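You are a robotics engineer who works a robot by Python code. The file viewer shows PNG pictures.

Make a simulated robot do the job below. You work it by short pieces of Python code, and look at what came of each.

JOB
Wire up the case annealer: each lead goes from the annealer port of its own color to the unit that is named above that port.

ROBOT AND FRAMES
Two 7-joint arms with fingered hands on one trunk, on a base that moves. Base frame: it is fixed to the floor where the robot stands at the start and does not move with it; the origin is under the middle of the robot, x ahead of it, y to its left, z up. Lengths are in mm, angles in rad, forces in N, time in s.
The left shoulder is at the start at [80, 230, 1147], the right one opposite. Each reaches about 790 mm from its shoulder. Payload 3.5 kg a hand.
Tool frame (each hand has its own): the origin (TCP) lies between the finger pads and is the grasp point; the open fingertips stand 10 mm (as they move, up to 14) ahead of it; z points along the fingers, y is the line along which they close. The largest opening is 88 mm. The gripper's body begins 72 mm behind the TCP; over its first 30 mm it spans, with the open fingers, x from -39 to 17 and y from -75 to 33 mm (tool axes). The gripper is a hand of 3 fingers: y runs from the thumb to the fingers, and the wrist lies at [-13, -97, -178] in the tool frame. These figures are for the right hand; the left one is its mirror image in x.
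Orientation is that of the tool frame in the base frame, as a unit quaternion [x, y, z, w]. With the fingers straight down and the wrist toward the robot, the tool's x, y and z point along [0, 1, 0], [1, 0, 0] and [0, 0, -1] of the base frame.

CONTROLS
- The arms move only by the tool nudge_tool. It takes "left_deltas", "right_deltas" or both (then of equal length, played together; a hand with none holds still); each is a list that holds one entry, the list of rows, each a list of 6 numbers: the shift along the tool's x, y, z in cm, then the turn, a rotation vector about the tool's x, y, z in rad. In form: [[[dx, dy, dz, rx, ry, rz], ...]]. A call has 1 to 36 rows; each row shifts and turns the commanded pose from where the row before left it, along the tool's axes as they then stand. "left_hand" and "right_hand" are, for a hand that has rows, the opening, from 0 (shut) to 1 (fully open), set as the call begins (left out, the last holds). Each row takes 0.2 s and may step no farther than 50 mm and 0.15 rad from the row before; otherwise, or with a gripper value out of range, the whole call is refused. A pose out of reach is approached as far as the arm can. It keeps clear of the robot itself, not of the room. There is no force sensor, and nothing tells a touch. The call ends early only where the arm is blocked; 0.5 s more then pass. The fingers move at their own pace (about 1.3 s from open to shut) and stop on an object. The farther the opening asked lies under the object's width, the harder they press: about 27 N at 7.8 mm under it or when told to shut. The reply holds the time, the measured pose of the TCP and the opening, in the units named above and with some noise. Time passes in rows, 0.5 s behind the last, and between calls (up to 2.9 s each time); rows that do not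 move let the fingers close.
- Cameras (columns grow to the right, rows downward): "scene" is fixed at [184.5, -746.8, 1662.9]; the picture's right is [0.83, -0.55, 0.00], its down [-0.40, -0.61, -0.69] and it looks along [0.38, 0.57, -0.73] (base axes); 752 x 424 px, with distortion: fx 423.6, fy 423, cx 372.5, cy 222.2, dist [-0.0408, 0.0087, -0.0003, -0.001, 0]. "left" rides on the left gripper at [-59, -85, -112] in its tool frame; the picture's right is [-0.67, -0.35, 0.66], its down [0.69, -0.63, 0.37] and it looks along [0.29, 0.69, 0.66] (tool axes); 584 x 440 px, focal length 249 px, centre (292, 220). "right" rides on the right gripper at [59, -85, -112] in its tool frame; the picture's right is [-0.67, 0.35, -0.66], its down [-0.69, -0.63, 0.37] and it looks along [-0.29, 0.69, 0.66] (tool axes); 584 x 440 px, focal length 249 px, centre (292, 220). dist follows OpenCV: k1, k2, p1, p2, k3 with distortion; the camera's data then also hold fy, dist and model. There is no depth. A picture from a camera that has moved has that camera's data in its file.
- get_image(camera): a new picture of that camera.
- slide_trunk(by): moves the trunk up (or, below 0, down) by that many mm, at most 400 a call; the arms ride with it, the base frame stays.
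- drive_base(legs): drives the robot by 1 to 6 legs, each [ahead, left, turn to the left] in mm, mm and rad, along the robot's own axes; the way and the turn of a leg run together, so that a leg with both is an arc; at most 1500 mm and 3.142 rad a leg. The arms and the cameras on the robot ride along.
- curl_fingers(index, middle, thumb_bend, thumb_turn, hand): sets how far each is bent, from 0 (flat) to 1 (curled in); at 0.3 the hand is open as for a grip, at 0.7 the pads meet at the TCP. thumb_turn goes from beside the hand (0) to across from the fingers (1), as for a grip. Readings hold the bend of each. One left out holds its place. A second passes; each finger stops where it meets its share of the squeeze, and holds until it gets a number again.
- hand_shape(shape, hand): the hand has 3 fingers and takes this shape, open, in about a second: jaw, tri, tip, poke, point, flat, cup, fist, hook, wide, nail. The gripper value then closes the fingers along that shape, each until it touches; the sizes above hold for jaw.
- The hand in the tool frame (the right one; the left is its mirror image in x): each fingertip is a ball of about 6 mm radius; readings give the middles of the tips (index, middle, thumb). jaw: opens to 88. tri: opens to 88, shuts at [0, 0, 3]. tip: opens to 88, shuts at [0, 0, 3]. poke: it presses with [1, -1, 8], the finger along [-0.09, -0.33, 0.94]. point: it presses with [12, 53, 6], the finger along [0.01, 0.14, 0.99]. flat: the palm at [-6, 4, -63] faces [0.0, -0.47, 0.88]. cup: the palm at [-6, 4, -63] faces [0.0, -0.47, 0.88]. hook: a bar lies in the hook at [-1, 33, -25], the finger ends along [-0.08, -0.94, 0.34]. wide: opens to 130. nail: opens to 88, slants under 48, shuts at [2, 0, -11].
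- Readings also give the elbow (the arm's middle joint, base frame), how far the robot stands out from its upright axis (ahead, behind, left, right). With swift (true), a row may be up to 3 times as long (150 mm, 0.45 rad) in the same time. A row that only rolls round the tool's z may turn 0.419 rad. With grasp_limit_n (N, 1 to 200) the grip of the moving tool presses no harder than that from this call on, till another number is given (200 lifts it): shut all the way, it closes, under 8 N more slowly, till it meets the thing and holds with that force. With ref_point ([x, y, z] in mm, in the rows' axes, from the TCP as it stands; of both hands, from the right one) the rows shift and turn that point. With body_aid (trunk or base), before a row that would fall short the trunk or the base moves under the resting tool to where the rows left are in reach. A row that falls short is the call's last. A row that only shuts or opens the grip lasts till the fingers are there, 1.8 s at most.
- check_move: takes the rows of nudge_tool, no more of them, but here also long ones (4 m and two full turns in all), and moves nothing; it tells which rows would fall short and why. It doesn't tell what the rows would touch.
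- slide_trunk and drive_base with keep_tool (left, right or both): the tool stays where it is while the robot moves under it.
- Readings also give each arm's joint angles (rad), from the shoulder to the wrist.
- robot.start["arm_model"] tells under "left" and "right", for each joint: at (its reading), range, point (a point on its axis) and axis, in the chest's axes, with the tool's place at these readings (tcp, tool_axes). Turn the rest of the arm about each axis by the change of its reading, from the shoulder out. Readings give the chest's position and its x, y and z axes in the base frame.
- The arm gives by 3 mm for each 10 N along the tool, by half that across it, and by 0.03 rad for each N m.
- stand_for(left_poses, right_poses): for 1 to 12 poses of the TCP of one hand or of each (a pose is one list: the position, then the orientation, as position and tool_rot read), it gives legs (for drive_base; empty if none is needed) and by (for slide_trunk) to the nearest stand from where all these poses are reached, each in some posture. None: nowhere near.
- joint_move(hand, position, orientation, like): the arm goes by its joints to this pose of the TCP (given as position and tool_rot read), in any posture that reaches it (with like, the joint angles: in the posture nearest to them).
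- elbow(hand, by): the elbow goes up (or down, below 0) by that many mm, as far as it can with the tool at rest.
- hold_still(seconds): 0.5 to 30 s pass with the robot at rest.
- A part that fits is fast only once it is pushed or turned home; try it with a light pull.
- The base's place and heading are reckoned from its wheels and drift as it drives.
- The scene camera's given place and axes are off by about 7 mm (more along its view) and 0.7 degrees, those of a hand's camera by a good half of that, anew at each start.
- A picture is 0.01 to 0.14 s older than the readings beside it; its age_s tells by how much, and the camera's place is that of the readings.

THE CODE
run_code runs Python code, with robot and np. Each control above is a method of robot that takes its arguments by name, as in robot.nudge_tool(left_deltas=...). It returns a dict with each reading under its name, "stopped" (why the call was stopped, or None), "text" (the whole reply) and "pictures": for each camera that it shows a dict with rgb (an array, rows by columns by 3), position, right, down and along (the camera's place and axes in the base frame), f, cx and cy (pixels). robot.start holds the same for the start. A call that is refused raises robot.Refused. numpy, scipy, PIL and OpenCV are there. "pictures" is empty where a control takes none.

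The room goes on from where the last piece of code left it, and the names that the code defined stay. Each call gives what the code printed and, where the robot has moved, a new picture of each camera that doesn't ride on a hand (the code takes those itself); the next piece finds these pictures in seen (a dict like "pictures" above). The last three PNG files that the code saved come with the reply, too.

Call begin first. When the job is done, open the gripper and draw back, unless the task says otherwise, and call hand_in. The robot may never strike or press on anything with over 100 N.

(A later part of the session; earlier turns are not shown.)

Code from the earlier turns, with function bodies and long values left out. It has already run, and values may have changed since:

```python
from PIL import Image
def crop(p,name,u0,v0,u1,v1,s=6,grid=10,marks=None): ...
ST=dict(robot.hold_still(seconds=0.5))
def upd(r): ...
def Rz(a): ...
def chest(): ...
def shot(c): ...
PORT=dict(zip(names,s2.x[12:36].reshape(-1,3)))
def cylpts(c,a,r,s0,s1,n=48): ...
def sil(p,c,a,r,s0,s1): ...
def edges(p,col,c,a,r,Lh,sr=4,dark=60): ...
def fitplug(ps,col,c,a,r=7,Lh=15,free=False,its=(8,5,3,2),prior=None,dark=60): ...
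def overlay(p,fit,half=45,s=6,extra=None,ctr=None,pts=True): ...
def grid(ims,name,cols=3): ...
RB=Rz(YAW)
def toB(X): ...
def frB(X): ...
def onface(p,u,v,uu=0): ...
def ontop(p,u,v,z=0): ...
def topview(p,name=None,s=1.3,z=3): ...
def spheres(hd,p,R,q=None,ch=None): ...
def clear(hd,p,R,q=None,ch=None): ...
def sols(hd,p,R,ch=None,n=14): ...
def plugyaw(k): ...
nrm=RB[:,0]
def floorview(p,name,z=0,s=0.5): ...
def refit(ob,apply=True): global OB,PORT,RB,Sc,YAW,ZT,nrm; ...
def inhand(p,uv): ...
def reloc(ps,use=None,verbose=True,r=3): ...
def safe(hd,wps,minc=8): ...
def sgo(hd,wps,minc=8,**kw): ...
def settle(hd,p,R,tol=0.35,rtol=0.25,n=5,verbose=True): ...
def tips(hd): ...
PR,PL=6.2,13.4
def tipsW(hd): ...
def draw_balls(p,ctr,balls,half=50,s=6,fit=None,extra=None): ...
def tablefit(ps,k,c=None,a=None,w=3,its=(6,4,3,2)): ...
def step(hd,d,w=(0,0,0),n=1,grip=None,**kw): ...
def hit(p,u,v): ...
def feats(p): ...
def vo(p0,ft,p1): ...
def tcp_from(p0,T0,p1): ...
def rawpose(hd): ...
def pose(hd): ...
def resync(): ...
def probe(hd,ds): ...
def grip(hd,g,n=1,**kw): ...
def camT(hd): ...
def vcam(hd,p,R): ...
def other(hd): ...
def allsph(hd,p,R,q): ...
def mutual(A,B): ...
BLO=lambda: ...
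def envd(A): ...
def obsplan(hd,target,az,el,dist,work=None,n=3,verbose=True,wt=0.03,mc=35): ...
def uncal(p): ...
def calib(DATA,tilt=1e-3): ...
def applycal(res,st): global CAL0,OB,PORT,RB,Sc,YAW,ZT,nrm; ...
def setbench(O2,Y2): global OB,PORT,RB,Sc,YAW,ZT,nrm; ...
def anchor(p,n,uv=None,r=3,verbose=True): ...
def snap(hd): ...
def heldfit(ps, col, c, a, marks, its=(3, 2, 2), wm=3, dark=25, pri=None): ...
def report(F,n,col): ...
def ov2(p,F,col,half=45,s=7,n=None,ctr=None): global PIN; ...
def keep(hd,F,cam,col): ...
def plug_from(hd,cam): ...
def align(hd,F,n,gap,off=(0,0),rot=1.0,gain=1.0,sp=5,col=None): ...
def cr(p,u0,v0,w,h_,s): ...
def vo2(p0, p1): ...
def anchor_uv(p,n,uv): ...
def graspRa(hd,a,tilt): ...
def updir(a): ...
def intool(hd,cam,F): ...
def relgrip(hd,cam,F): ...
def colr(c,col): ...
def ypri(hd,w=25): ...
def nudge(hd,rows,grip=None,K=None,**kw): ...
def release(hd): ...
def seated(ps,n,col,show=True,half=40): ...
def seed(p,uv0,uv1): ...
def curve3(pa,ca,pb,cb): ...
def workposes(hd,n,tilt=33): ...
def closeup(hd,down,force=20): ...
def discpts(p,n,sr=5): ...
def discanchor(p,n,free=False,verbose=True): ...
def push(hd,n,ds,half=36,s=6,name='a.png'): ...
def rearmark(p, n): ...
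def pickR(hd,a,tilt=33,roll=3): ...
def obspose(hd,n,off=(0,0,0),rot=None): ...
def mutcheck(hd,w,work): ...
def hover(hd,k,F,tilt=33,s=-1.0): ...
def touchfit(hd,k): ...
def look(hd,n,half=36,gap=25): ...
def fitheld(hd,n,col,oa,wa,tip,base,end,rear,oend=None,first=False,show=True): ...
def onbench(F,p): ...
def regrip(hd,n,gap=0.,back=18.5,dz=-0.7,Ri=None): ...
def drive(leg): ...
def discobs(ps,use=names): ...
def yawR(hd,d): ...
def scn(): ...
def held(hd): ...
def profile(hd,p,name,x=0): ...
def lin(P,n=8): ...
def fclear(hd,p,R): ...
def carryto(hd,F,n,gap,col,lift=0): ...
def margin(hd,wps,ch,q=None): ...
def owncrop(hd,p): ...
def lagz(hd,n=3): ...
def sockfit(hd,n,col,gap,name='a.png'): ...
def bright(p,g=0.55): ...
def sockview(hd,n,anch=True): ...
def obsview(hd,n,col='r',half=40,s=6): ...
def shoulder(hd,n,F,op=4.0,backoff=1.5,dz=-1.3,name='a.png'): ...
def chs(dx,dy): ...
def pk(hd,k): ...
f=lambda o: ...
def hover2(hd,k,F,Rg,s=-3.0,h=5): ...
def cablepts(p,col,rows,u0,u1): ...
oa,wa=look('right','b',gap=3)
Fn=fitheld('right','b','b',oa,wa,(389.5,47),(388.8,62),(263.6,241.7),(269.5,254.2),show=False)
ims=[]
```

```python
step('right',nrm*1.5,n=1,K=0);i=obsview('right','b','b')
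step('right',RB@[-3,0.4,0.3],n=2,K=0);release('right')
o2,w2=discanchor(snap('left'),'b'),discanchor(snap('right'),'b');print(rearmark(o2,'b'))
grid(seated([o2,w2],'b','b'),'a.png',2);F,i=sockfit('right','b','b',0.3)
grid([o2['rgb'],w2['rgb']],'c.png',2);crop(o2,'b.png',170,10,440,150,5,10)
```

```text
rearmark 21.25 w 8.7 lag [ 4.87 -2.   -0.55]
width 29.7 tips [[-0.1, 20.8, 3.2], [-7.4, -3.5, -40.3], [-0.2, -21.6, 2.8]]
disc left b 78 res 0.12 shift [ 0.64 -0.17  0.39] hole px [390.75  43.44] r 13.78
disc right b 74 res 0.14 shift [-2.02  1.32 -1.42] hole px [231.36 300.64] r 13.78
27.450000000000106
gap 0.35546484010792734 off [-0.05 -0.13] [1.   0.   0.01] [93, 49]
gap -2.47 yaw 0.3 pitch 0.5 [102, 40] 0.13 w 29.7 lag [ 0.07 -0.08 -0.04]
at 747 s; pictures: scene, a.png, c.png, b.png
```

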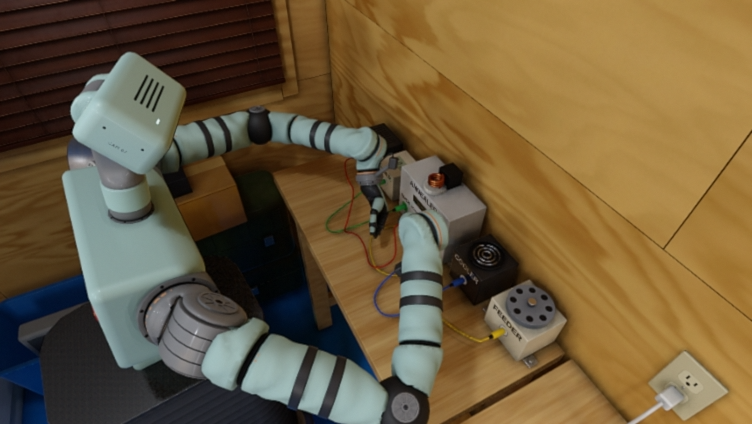

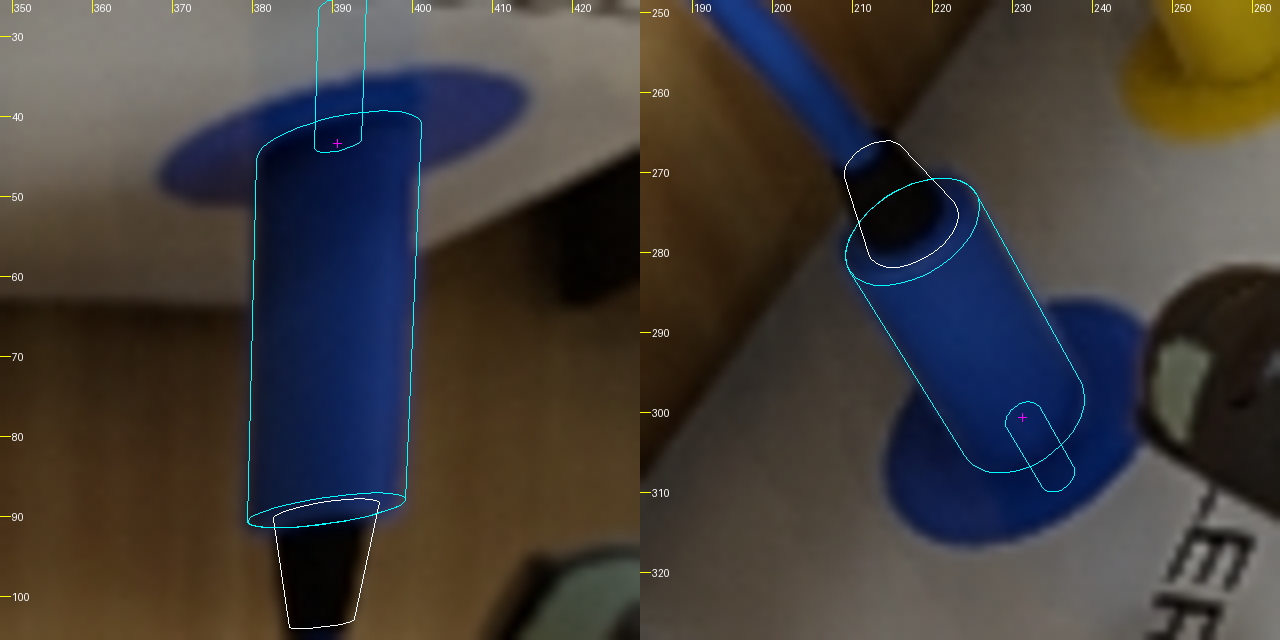

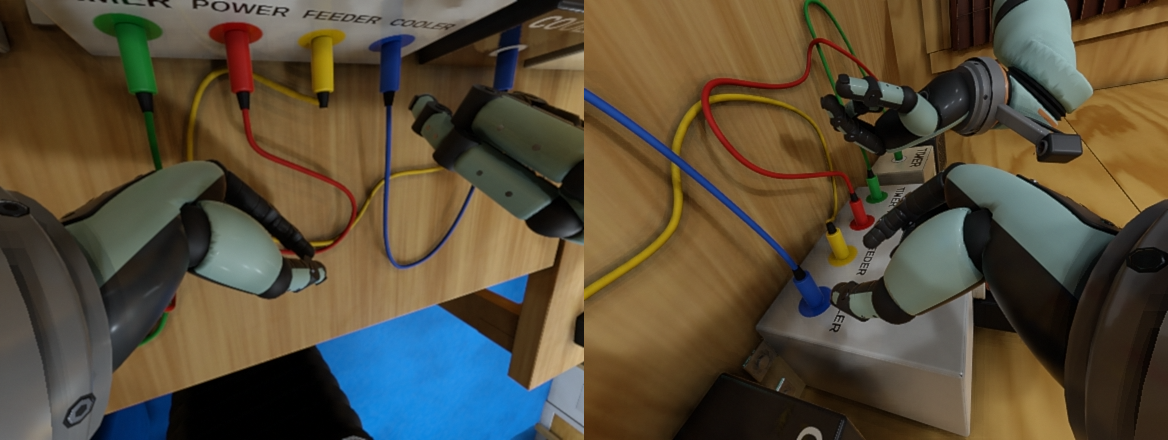

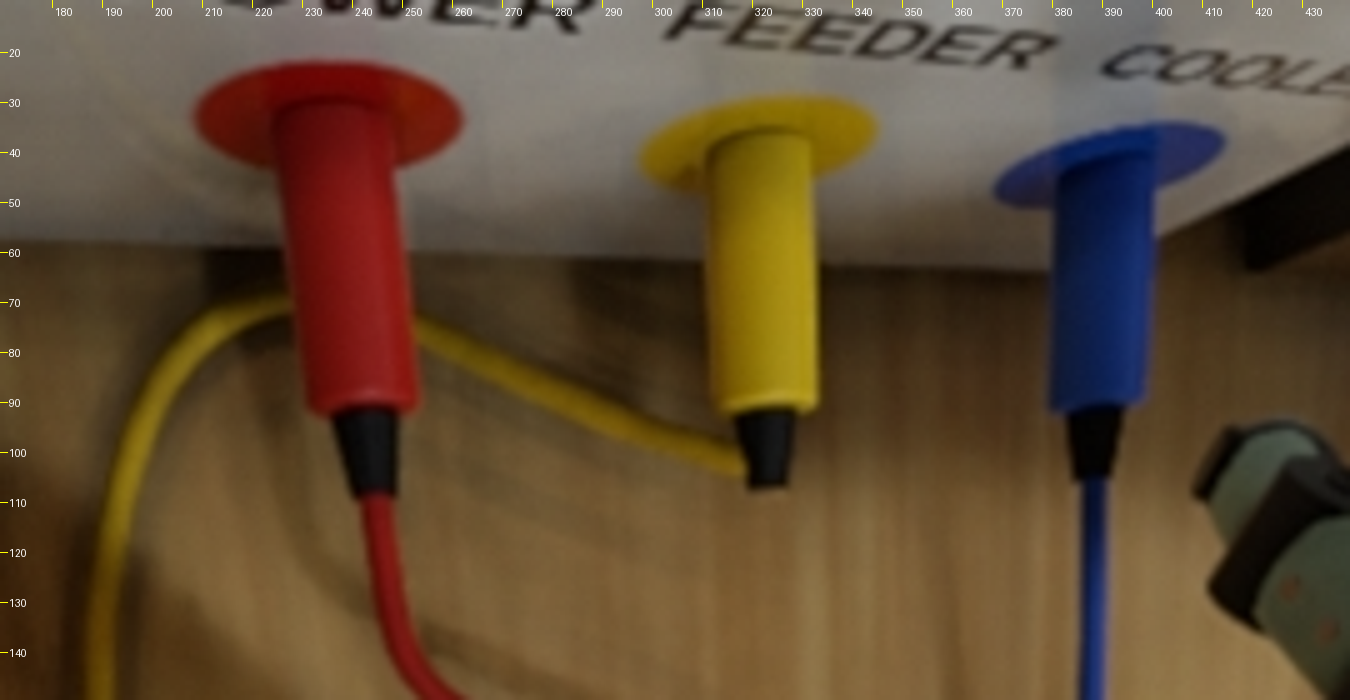

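```python
l=snap('left');ims=[]
for n in 'gryb':
    o=discanchor(l,n,verbose=False);print(n,round(rearmark(o,n),2));F0=dict(c=PORT[n]-PL*nrm,a=nrm,r=PR,Lh=PL);ims.append(ov2(bright(o,.8),F0,n,50,4,n,F0['c']))
grid(ims,'a.png',4)
Ri=pickR('right',nrm);wF=(PORT['F']-48*nrm+[0,0,50],Ri)
p,R=pose('right')
wps=[(p+RB@[-30,0,30],R),(frB([-85,-325,120]),Ri),wF]
print(safe('right',wps))
for dv in(0,60,100,140):
    w=obspose('left','F',(0,8+dv,10));o,q=margin('left',[obspose('left','C',(0,8,10)),w],chest());print(dv,f(o),clear('left',*w,q))
```

```text
g 26.75
r 26.8
y 27.3
b 27.45
True
0 [(0.0, 5.0, 0.52), (19.0, 2.0, 0.08)] (np.float64(31.2), 'wrist', 'A')
60 [(0.0, 5.0, 0.52), (0.0, 2.0, 0.3)] (np.float64(22.3), 'wrist', 'coil')
100 [(0.0, 5.0, 0.52), (0.0, 2.0, 0.49)] (np.float64(20.7), 'wrist', 'coil')
140 [(0.0, 5.0, 0.52), (0.0, 5.0, 0.52)] (np.float64(20.7), 'wrist', 'coil')
at 747 s; pictures: scene, a.png
```

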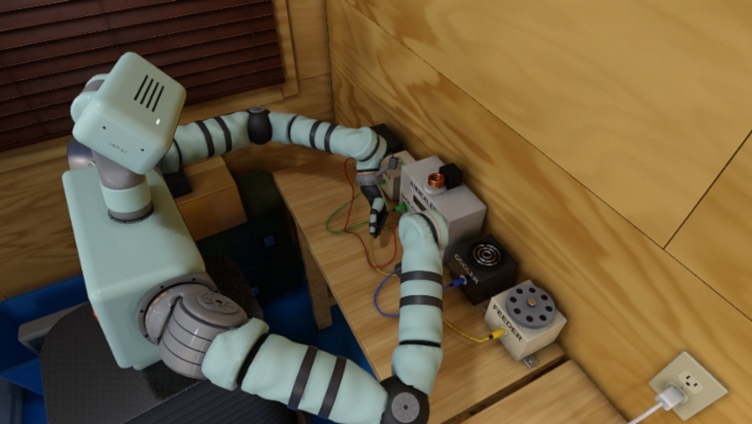

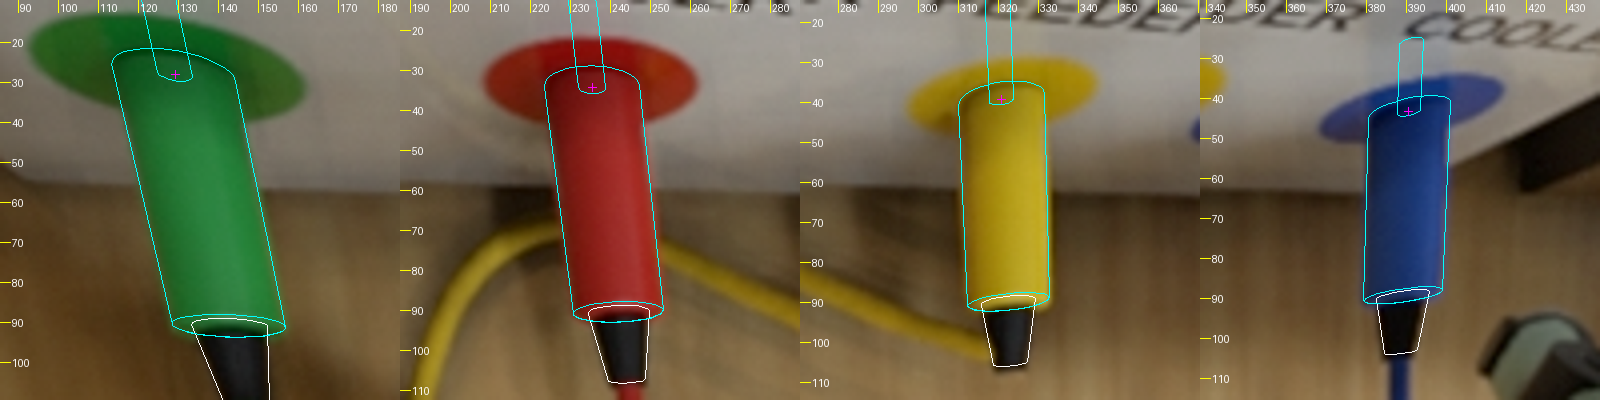

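```python
sgo('right',wps)
w=obspose('left','F',(-4,68,16));p,R=pose('left');print(mutcheck('left',w,[wF]))
sgo('left',[(p+RB@[-20,0,25],R),(w[0]+RB@[-15,0,20],w[1]),w])
o2,w2=discanchor(snap('left'),'F'),discanchor(snap('right'),'F');print(rearmark(o2,'F'))
grid(seated([o2,w2],'F','y'),'a.png',2);F,i=sockfit('right','F','y',0.3)
oc=discanchor(snap('left'),'C');print('C',rearmark(oc,'C'))
grid([o2['rgb'],w2['rgb']],'c.png',2)
```

```text
right at [ 587.14 -527.21  950.92] err [ 0.65 -0.76 -0.27] [ 0.   -0.13 -0.13] q [0.379, 1.384, 0.007, 1.656, 2.313, -1.265, -1.18]
   clear (np.float64(52.0), 'mid', 'F') elbow [-416. -490.  192.]
[np.float64(104.0)]
left at [ 525.38 -382.31  932.7 ] err [ 0.12 -0.77  1.36] [0.08 0.08 0.05] q [1.716, -0.052, -1.124, 0.637, 2.346, -1.452, 1.901]
   clear (np.float64(26.7), 'wrist', 'coil') elbow [-279.  160.  221.]
disc left F 71 res 0.22 shift [-0.16 -1.    1.12] hole px [452.12  45.92] r 11.64
disc right F 66 res 0.2 shift [-1.03  1.41 -0.33] hole px [232.24 301.  ] r 11.64
27.900000000000112
gap 0.4283712235867437 off [ 0.   -0.04] [ 1.  0. -0.] [111, 85]
gap 0.43 yaw 0.2 pitch -0.1 [111, 85] 0.2 w 29.7 lag [ 0.5   0.35 -0.18]
disc left C 71 res 0.22 shift [ 0.39 -0.8   0.39] hole px [267.49  35.48] r 11.4
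C 26.9500000000001
at 754 s; pictures: scene, a.png, c.png
```

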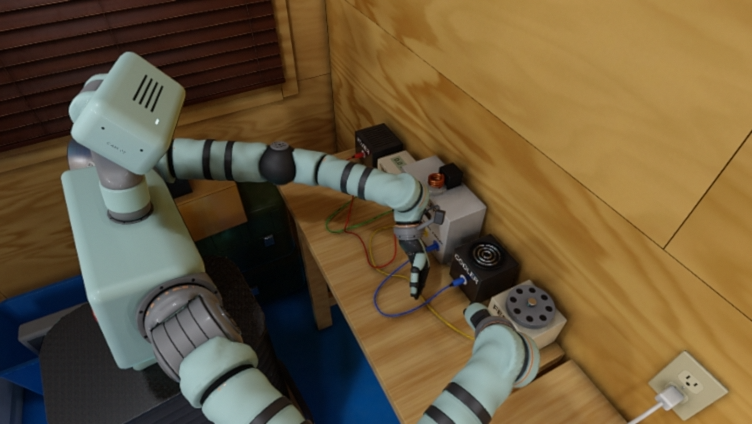

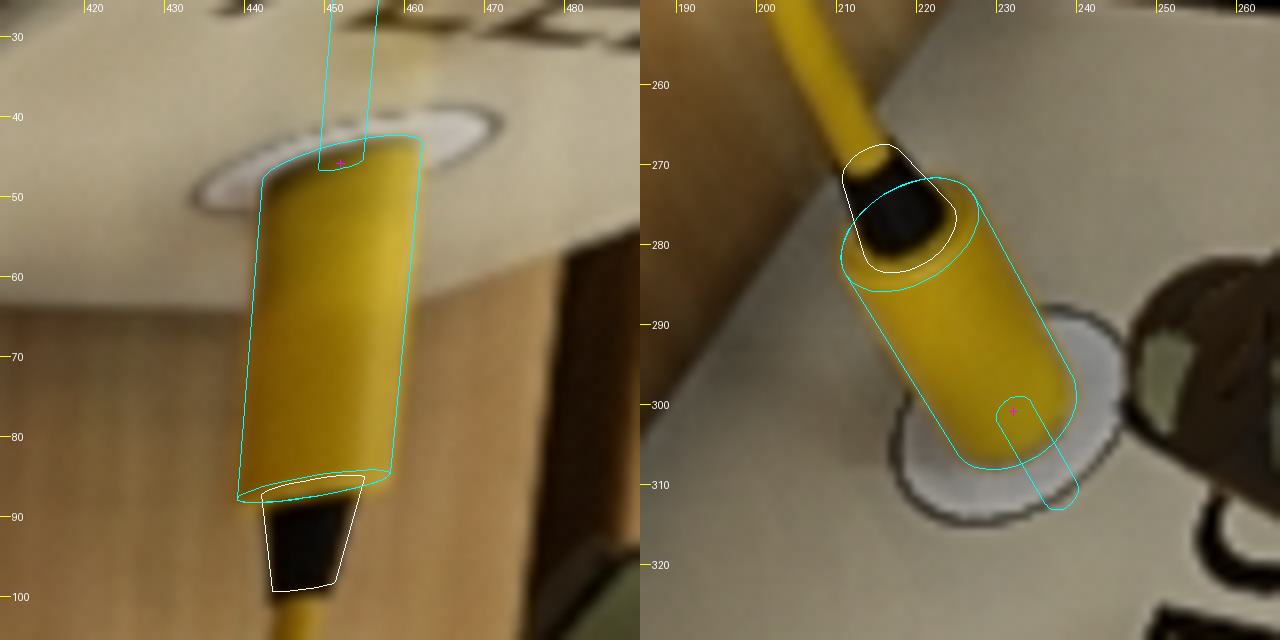

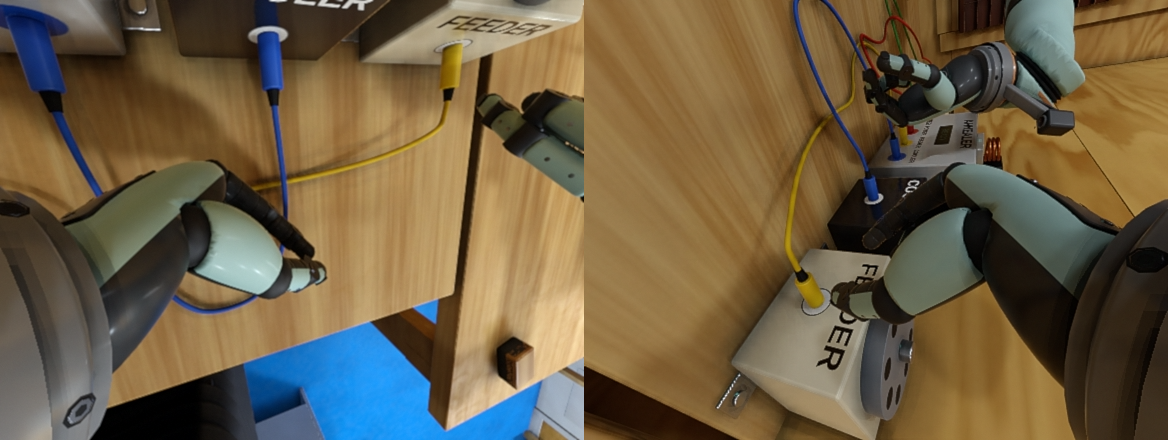

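```python
F0=dict(c=PORT['F']-(PL+0.4)*nrm,a=nrm,r=PR,Lh=PL)
sh=(w2['position']-snap('right')['position']);print(sh@RB)
Fc=dict(F0,c=F0['c']-sh)
shoulder('right','F',Fc,dz=-1.0)
```

```text
[-1.03  1.41 -0.33]
right at [ 601.18 -530.91  907.73] err [ 0.04 -0.13 -0.24] [-0.16  0.07 -0.02] q [0.419, 1.29, -0.063, 1.585, 2.232, -1.251, -1.248]
   clear (np.float64(34.1), 'mid', 'F') elbow [-405. -477.  165.]
right at [ 601.9  -531.45  902.31] err [-0.68  0.41  0.18] [0.04 0.06 0.04] q [0.421, 1.281, -0.072, 1.583, 2.213, -1.246, -1.255]
width 5.9 tips [[0.7, 7.2, 2.6], [-6.8, -3.0, -46.0], [-0.1, -8.6, 2.5]]
disc: too few 6
tips rel rear [[-6.57  6.87 -0.98]
 [-5.96 -8.94 -1.  ]]
at 758 s; pictures: scene, a.png
```

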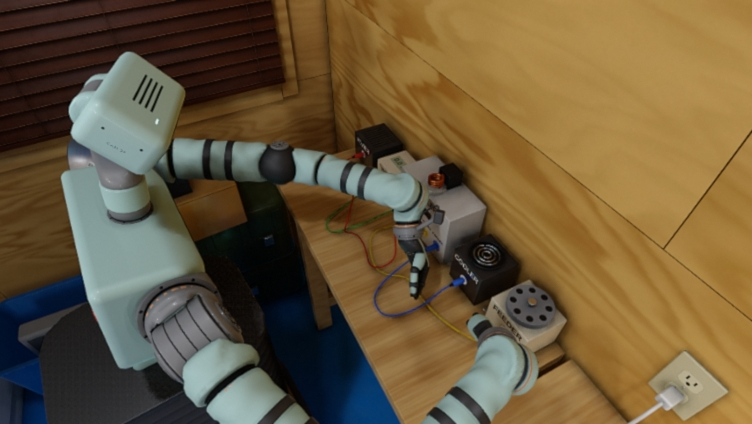

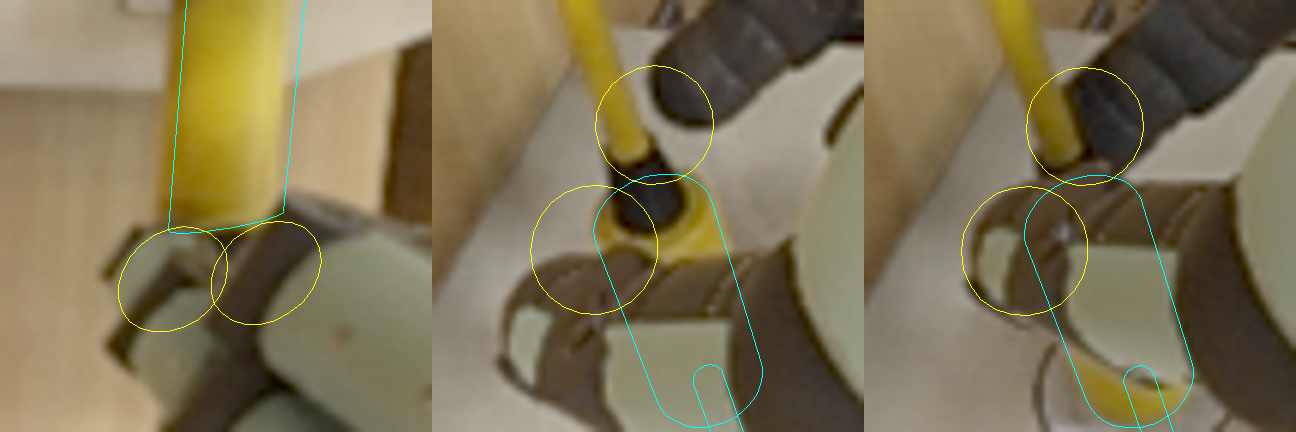

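```python
ims=[]
step('right',RB@[2.5,0.5,0],n=2,K=0);ims.append(obsview('right','F','y'))
grip('right',0.0,grasp_limit_n=15);upd(robot.hold_still(seconds=0.5))
tot=0
for k in range(4):
    step('right',RB@[2,0,0],n=2,K=0);tot+=2;lg=lagz('right',1);print(lg)
    if lg[0]>5:break
ims.append(obsview('right','F','y'))
step('right',RB@[-(lg[0]-1.5),0,0],n=2,K=0)
grip('right',22/88,n=3);step('right',RB@[-6,0,0],n=1,K=0);ims.append(obsview('right','F','y'))
grid([i[0] for i in ims]+[i[1] for i in ims],'b.png',3)
step('right',RB@[-5,0,25],n=3,K=0.8);step('right',RB@[-10,0,22],n=3,K=0.8)
o2,w2=discanchor(snap('left'),'F'),discanchor(snap('right'),'F');print(rearmark(o2,'F'))
grid(seated([o2,w2],'F','y'),'a.png',2);F,i=sockfit('right','F','y',0.3)
```

```text
disc: too few 2
rearmark 26.75 w 4.9 lag [0.67 0.64 0.61]
width 4.4 tips [[0.3, 6.8, 2.7], [-7.1, -2.3, -48.4], [1.5, -7.1, 2.5]]
[2.14 0.88 1.41]
[ 4.08 -0.34  1.81]
[ 5.57 -0.29  1.61]
disc: too few 0
rearmark 25.5 w 4.4 lag [ 5.57 -0.29  1.61]
width 22.6 tips [[-0.2, 17.2, 4.3], [-6.9, -2.5, -39.9], [-0.7, -17.6, 1.4]]
rearmark 28.0 w 22.6 lag [-0.7  -0.96 -0.39]
disc left F 69 res 0.17 shift [-0.48 -0.09 -0.08] hole px [452.05  45.05] r 11.64
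disc right F 67 res 0.21 shift [-0.12  1.09  0.67] hole px [234.87 299.14] r 11.64
28.000000000000114
gap 0.4448918922623279 off [0.03 0.15] [ 1.    0.01 -0.01] [110, 83]
gap 0.43 yaw 0.4 pitch -0.7 [110, 83] 0.2 w 22.6 lag [ 0.05 -0.28 -0.59]
at 769 s; pictures: scene, b.png, a.png
```

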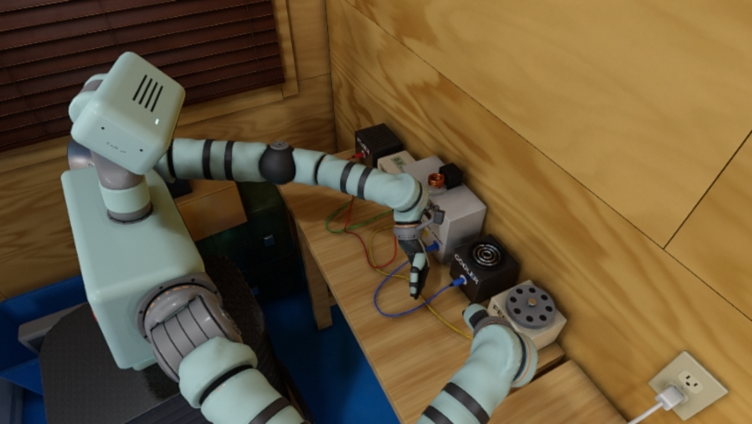

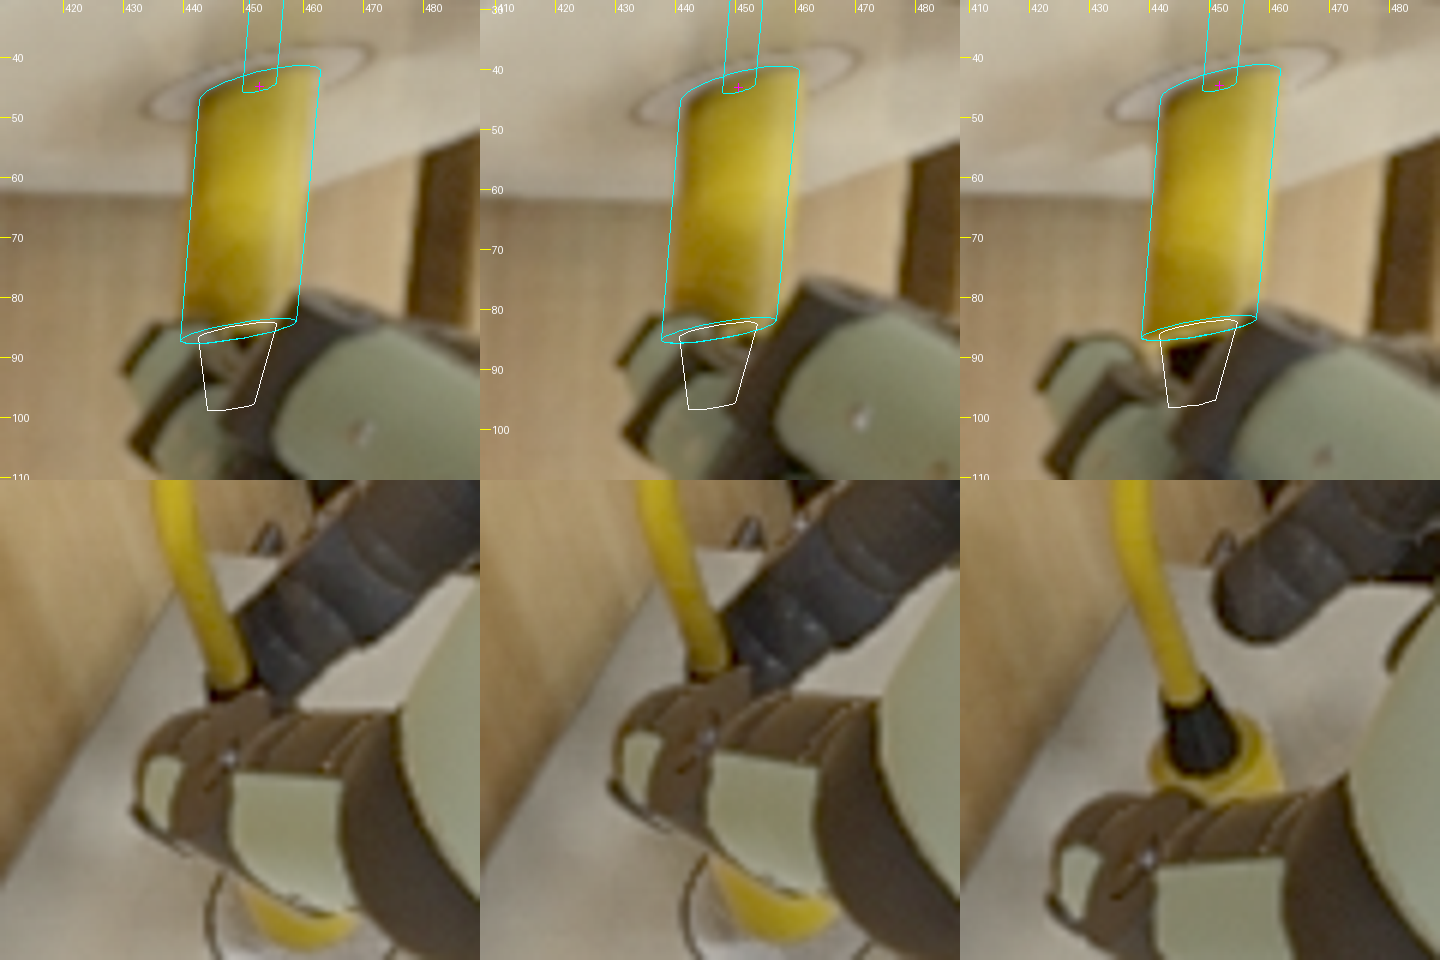

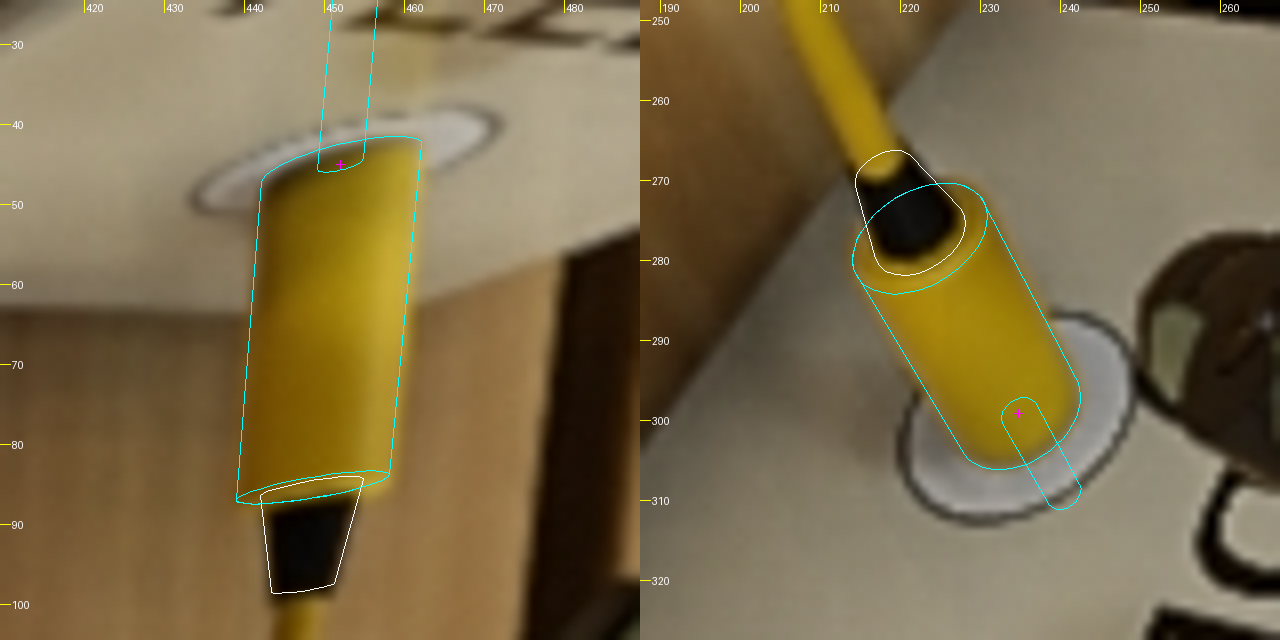

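```python
p,R=pose('right');sgo('right',[(p+RB@[-50,10,50],R)])
w=obspose('left','T',(-2,30,14));p,R=pose('left')
sgo('left',[(p+RB@[-25,0,45],R),(frB([-150,50,120]),R),(w[0]+RB@[-15,0,35],w[1]),w])
l=snap('left');ims=[]
for n,col in(('P','r'),('T','g'),('g','g')):
    o=discanchor(l,n);print(n,round(rearmark(o,n),2));F0=dict(c=PORT[n]-PL*nrm,a=nrm,r=PR,Lh=PL);ims.append(ov2(bright(o,.8),F0,col,48,5,n,F0['c']))
grid(ims,'a.png',3);grid([l['rgb']],'b.png',1)
```

```text
right at [ 537.2  -512.35  999.4 ] err [-0.3  -0.83  0.91] [ 0.  0. -0.] q [0.091, 1.504, 0.328, 1.871, 2.365, -1.246, -1.052]
   clear (np.float64(116.7), 'elbow', 'obj') elbow [-455. -505.  227.]
left at [582.76  84.79 932.44] err [-0.82  0.74 -0.38] [0.   0.06 0.09] q [1.332, 1.045, -1.052, 1.206, 2.752, -1.894, 1.606]
   clear (np.float64(48.5), 'mid', 'table') elbow [-356.  482.  222.]
disc left P 67 res 0.23 shift [ 0.1   1.81 -0.08] hole px [206.88  40.15] r 11.4
P 27.15
disc left T 69 res 0.14 shift [ 0.01  0.54 -0.49] hole px [409.09  50.05] r 11.64
T 27.8
disc left g 33 res 0.18 shift [-0.16 -0.15  0.18] hole px [515.34  55.63] r 13.78
g 27.8
at 776 s; pictures: scene, a.png, b.png
```

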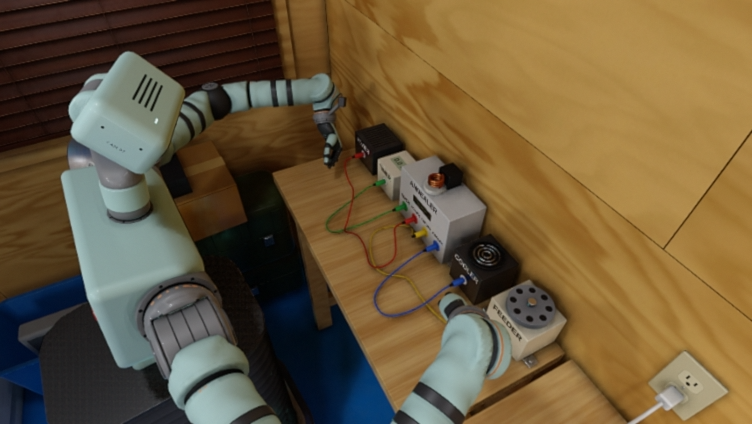

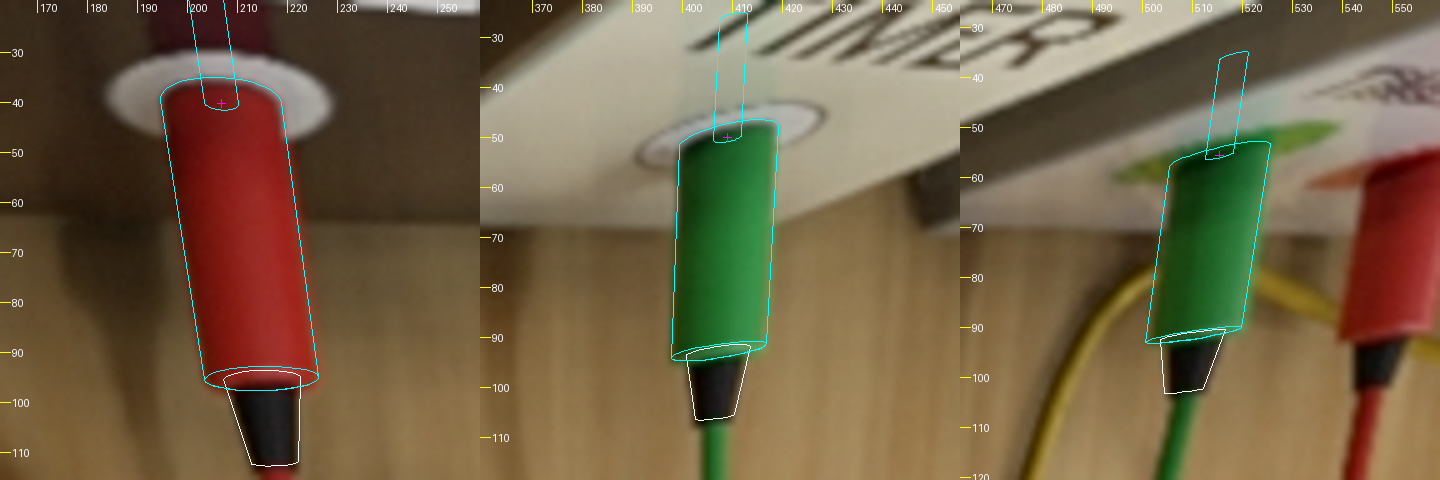

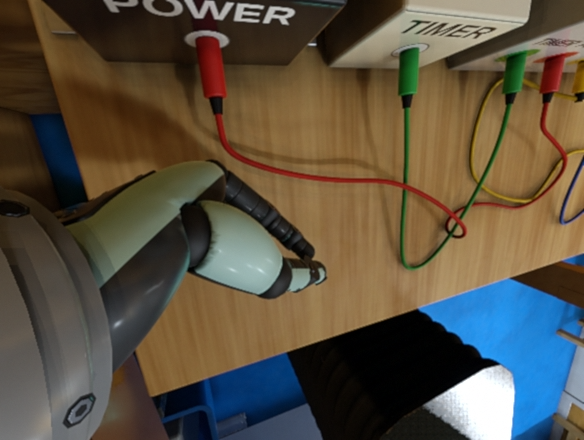

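```python
p,R=pose('left');sgo('left',[(p+RB@[-20,0,60],Rz(5)@R),(frB([-190,250,190]),Rz(15)@R)])
p,R=pose('right');sgo('right',[(frB([-180,-300,200]),R)])
grip('left',1.0,n=5,grasp_limit_n=200);grip('right',1.0,n=5,grasp_limit_n=200)
upd(robot.hold_still(seconds=6))
l,r=snap('left'),snap('right');grid([l['rgb'],r['rgb']],'a.png',2)
Image.fromarray(cr(shot('scene'),300,110,290,260,4)).save('b.png')
print([toB(pose(h)[0]).round() for h in('left','right')],ST['left_grip_width'],ST['right_grip_width'])
```

```text
left at [ 512.85   59.41 1050.32] err [0.22 0.16 0.33] [-0.1   0.04  0.03] q [1.403, 1.414, -0.976, 1.78, 2.772, -1.614, 2.009]
   clear (np.float64(166.4), 'mid', 'table') elbow [-427.  533.  292.]
right at [ 459.04 -488.57 1060.56] err [0.51 0.65 0.09] [ 0.  0. -0.] q [-0.199, 1.429, 0.855, 2.101, 2.463, -1.459, -0.768]
   clear (np.float64(113.2), 'elbow', 'obj') elbow [-504. -511.  222.]
width 81.5 tips [[-0.2, 47.5, 1.8], [8.5, -2.9, -38.9], [-0.3, -49.8, 0.7]]
width 82.8 tips [[0.2, 48.7, 2.2], [-6.9, -2.5, -39.9], [-0.1, -50.0, 0.7]]
[array([-190.,  250.,  190.]), array([-180., -301.,  200.])] 81.5 82.8
at 798 s; pictures: scene, a.png, b.png
```

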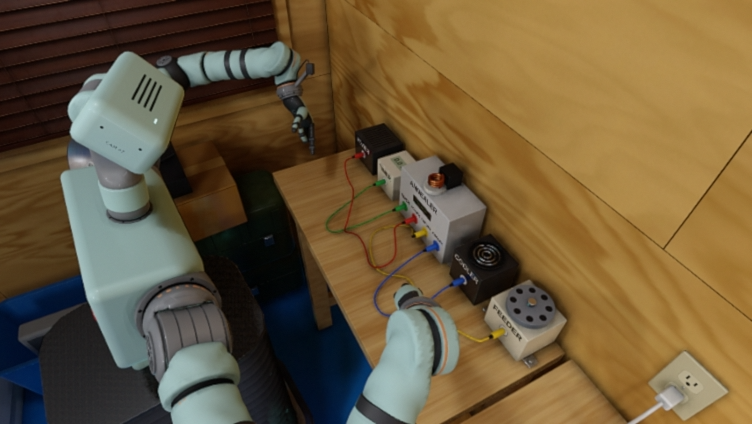

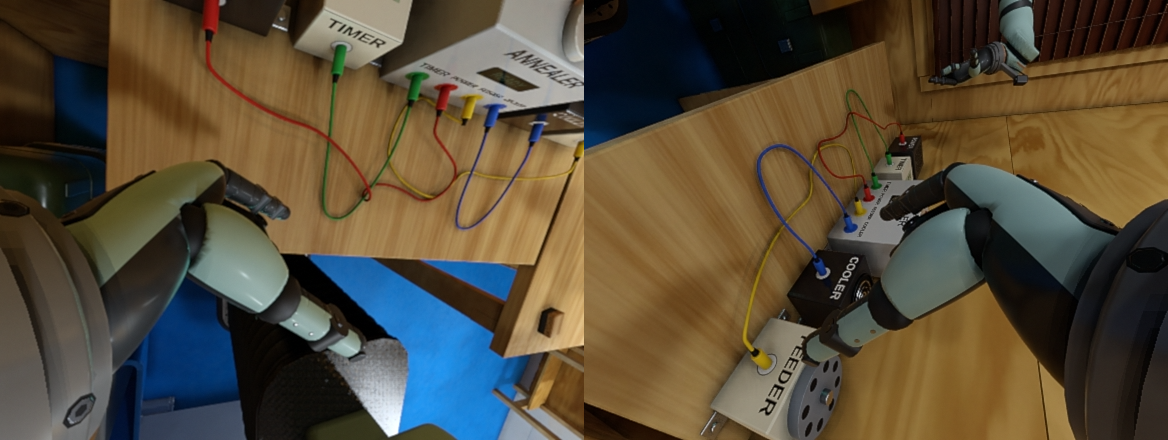

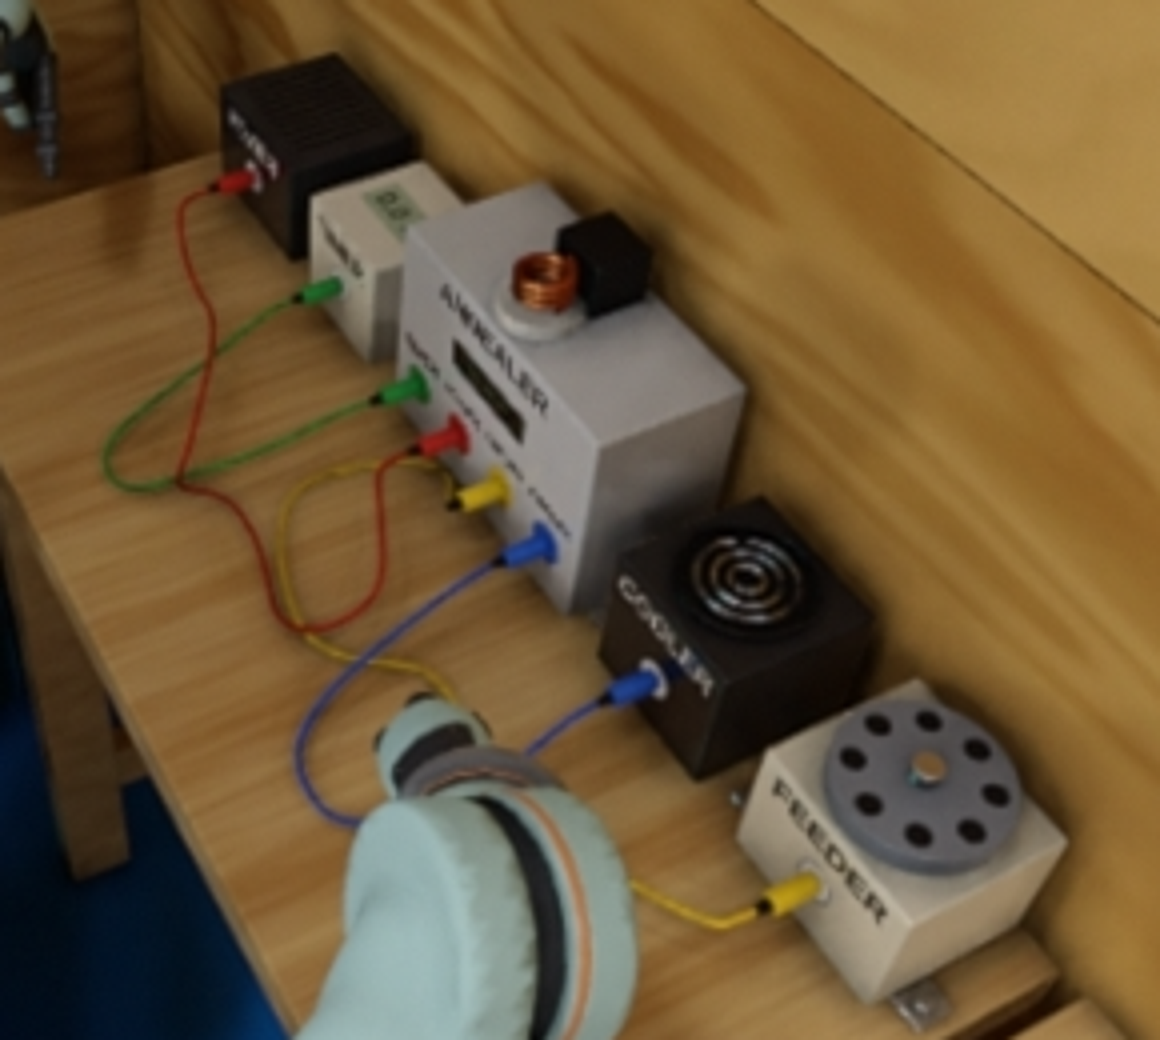

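Request:
hand_in()

```text
Handed in.
```

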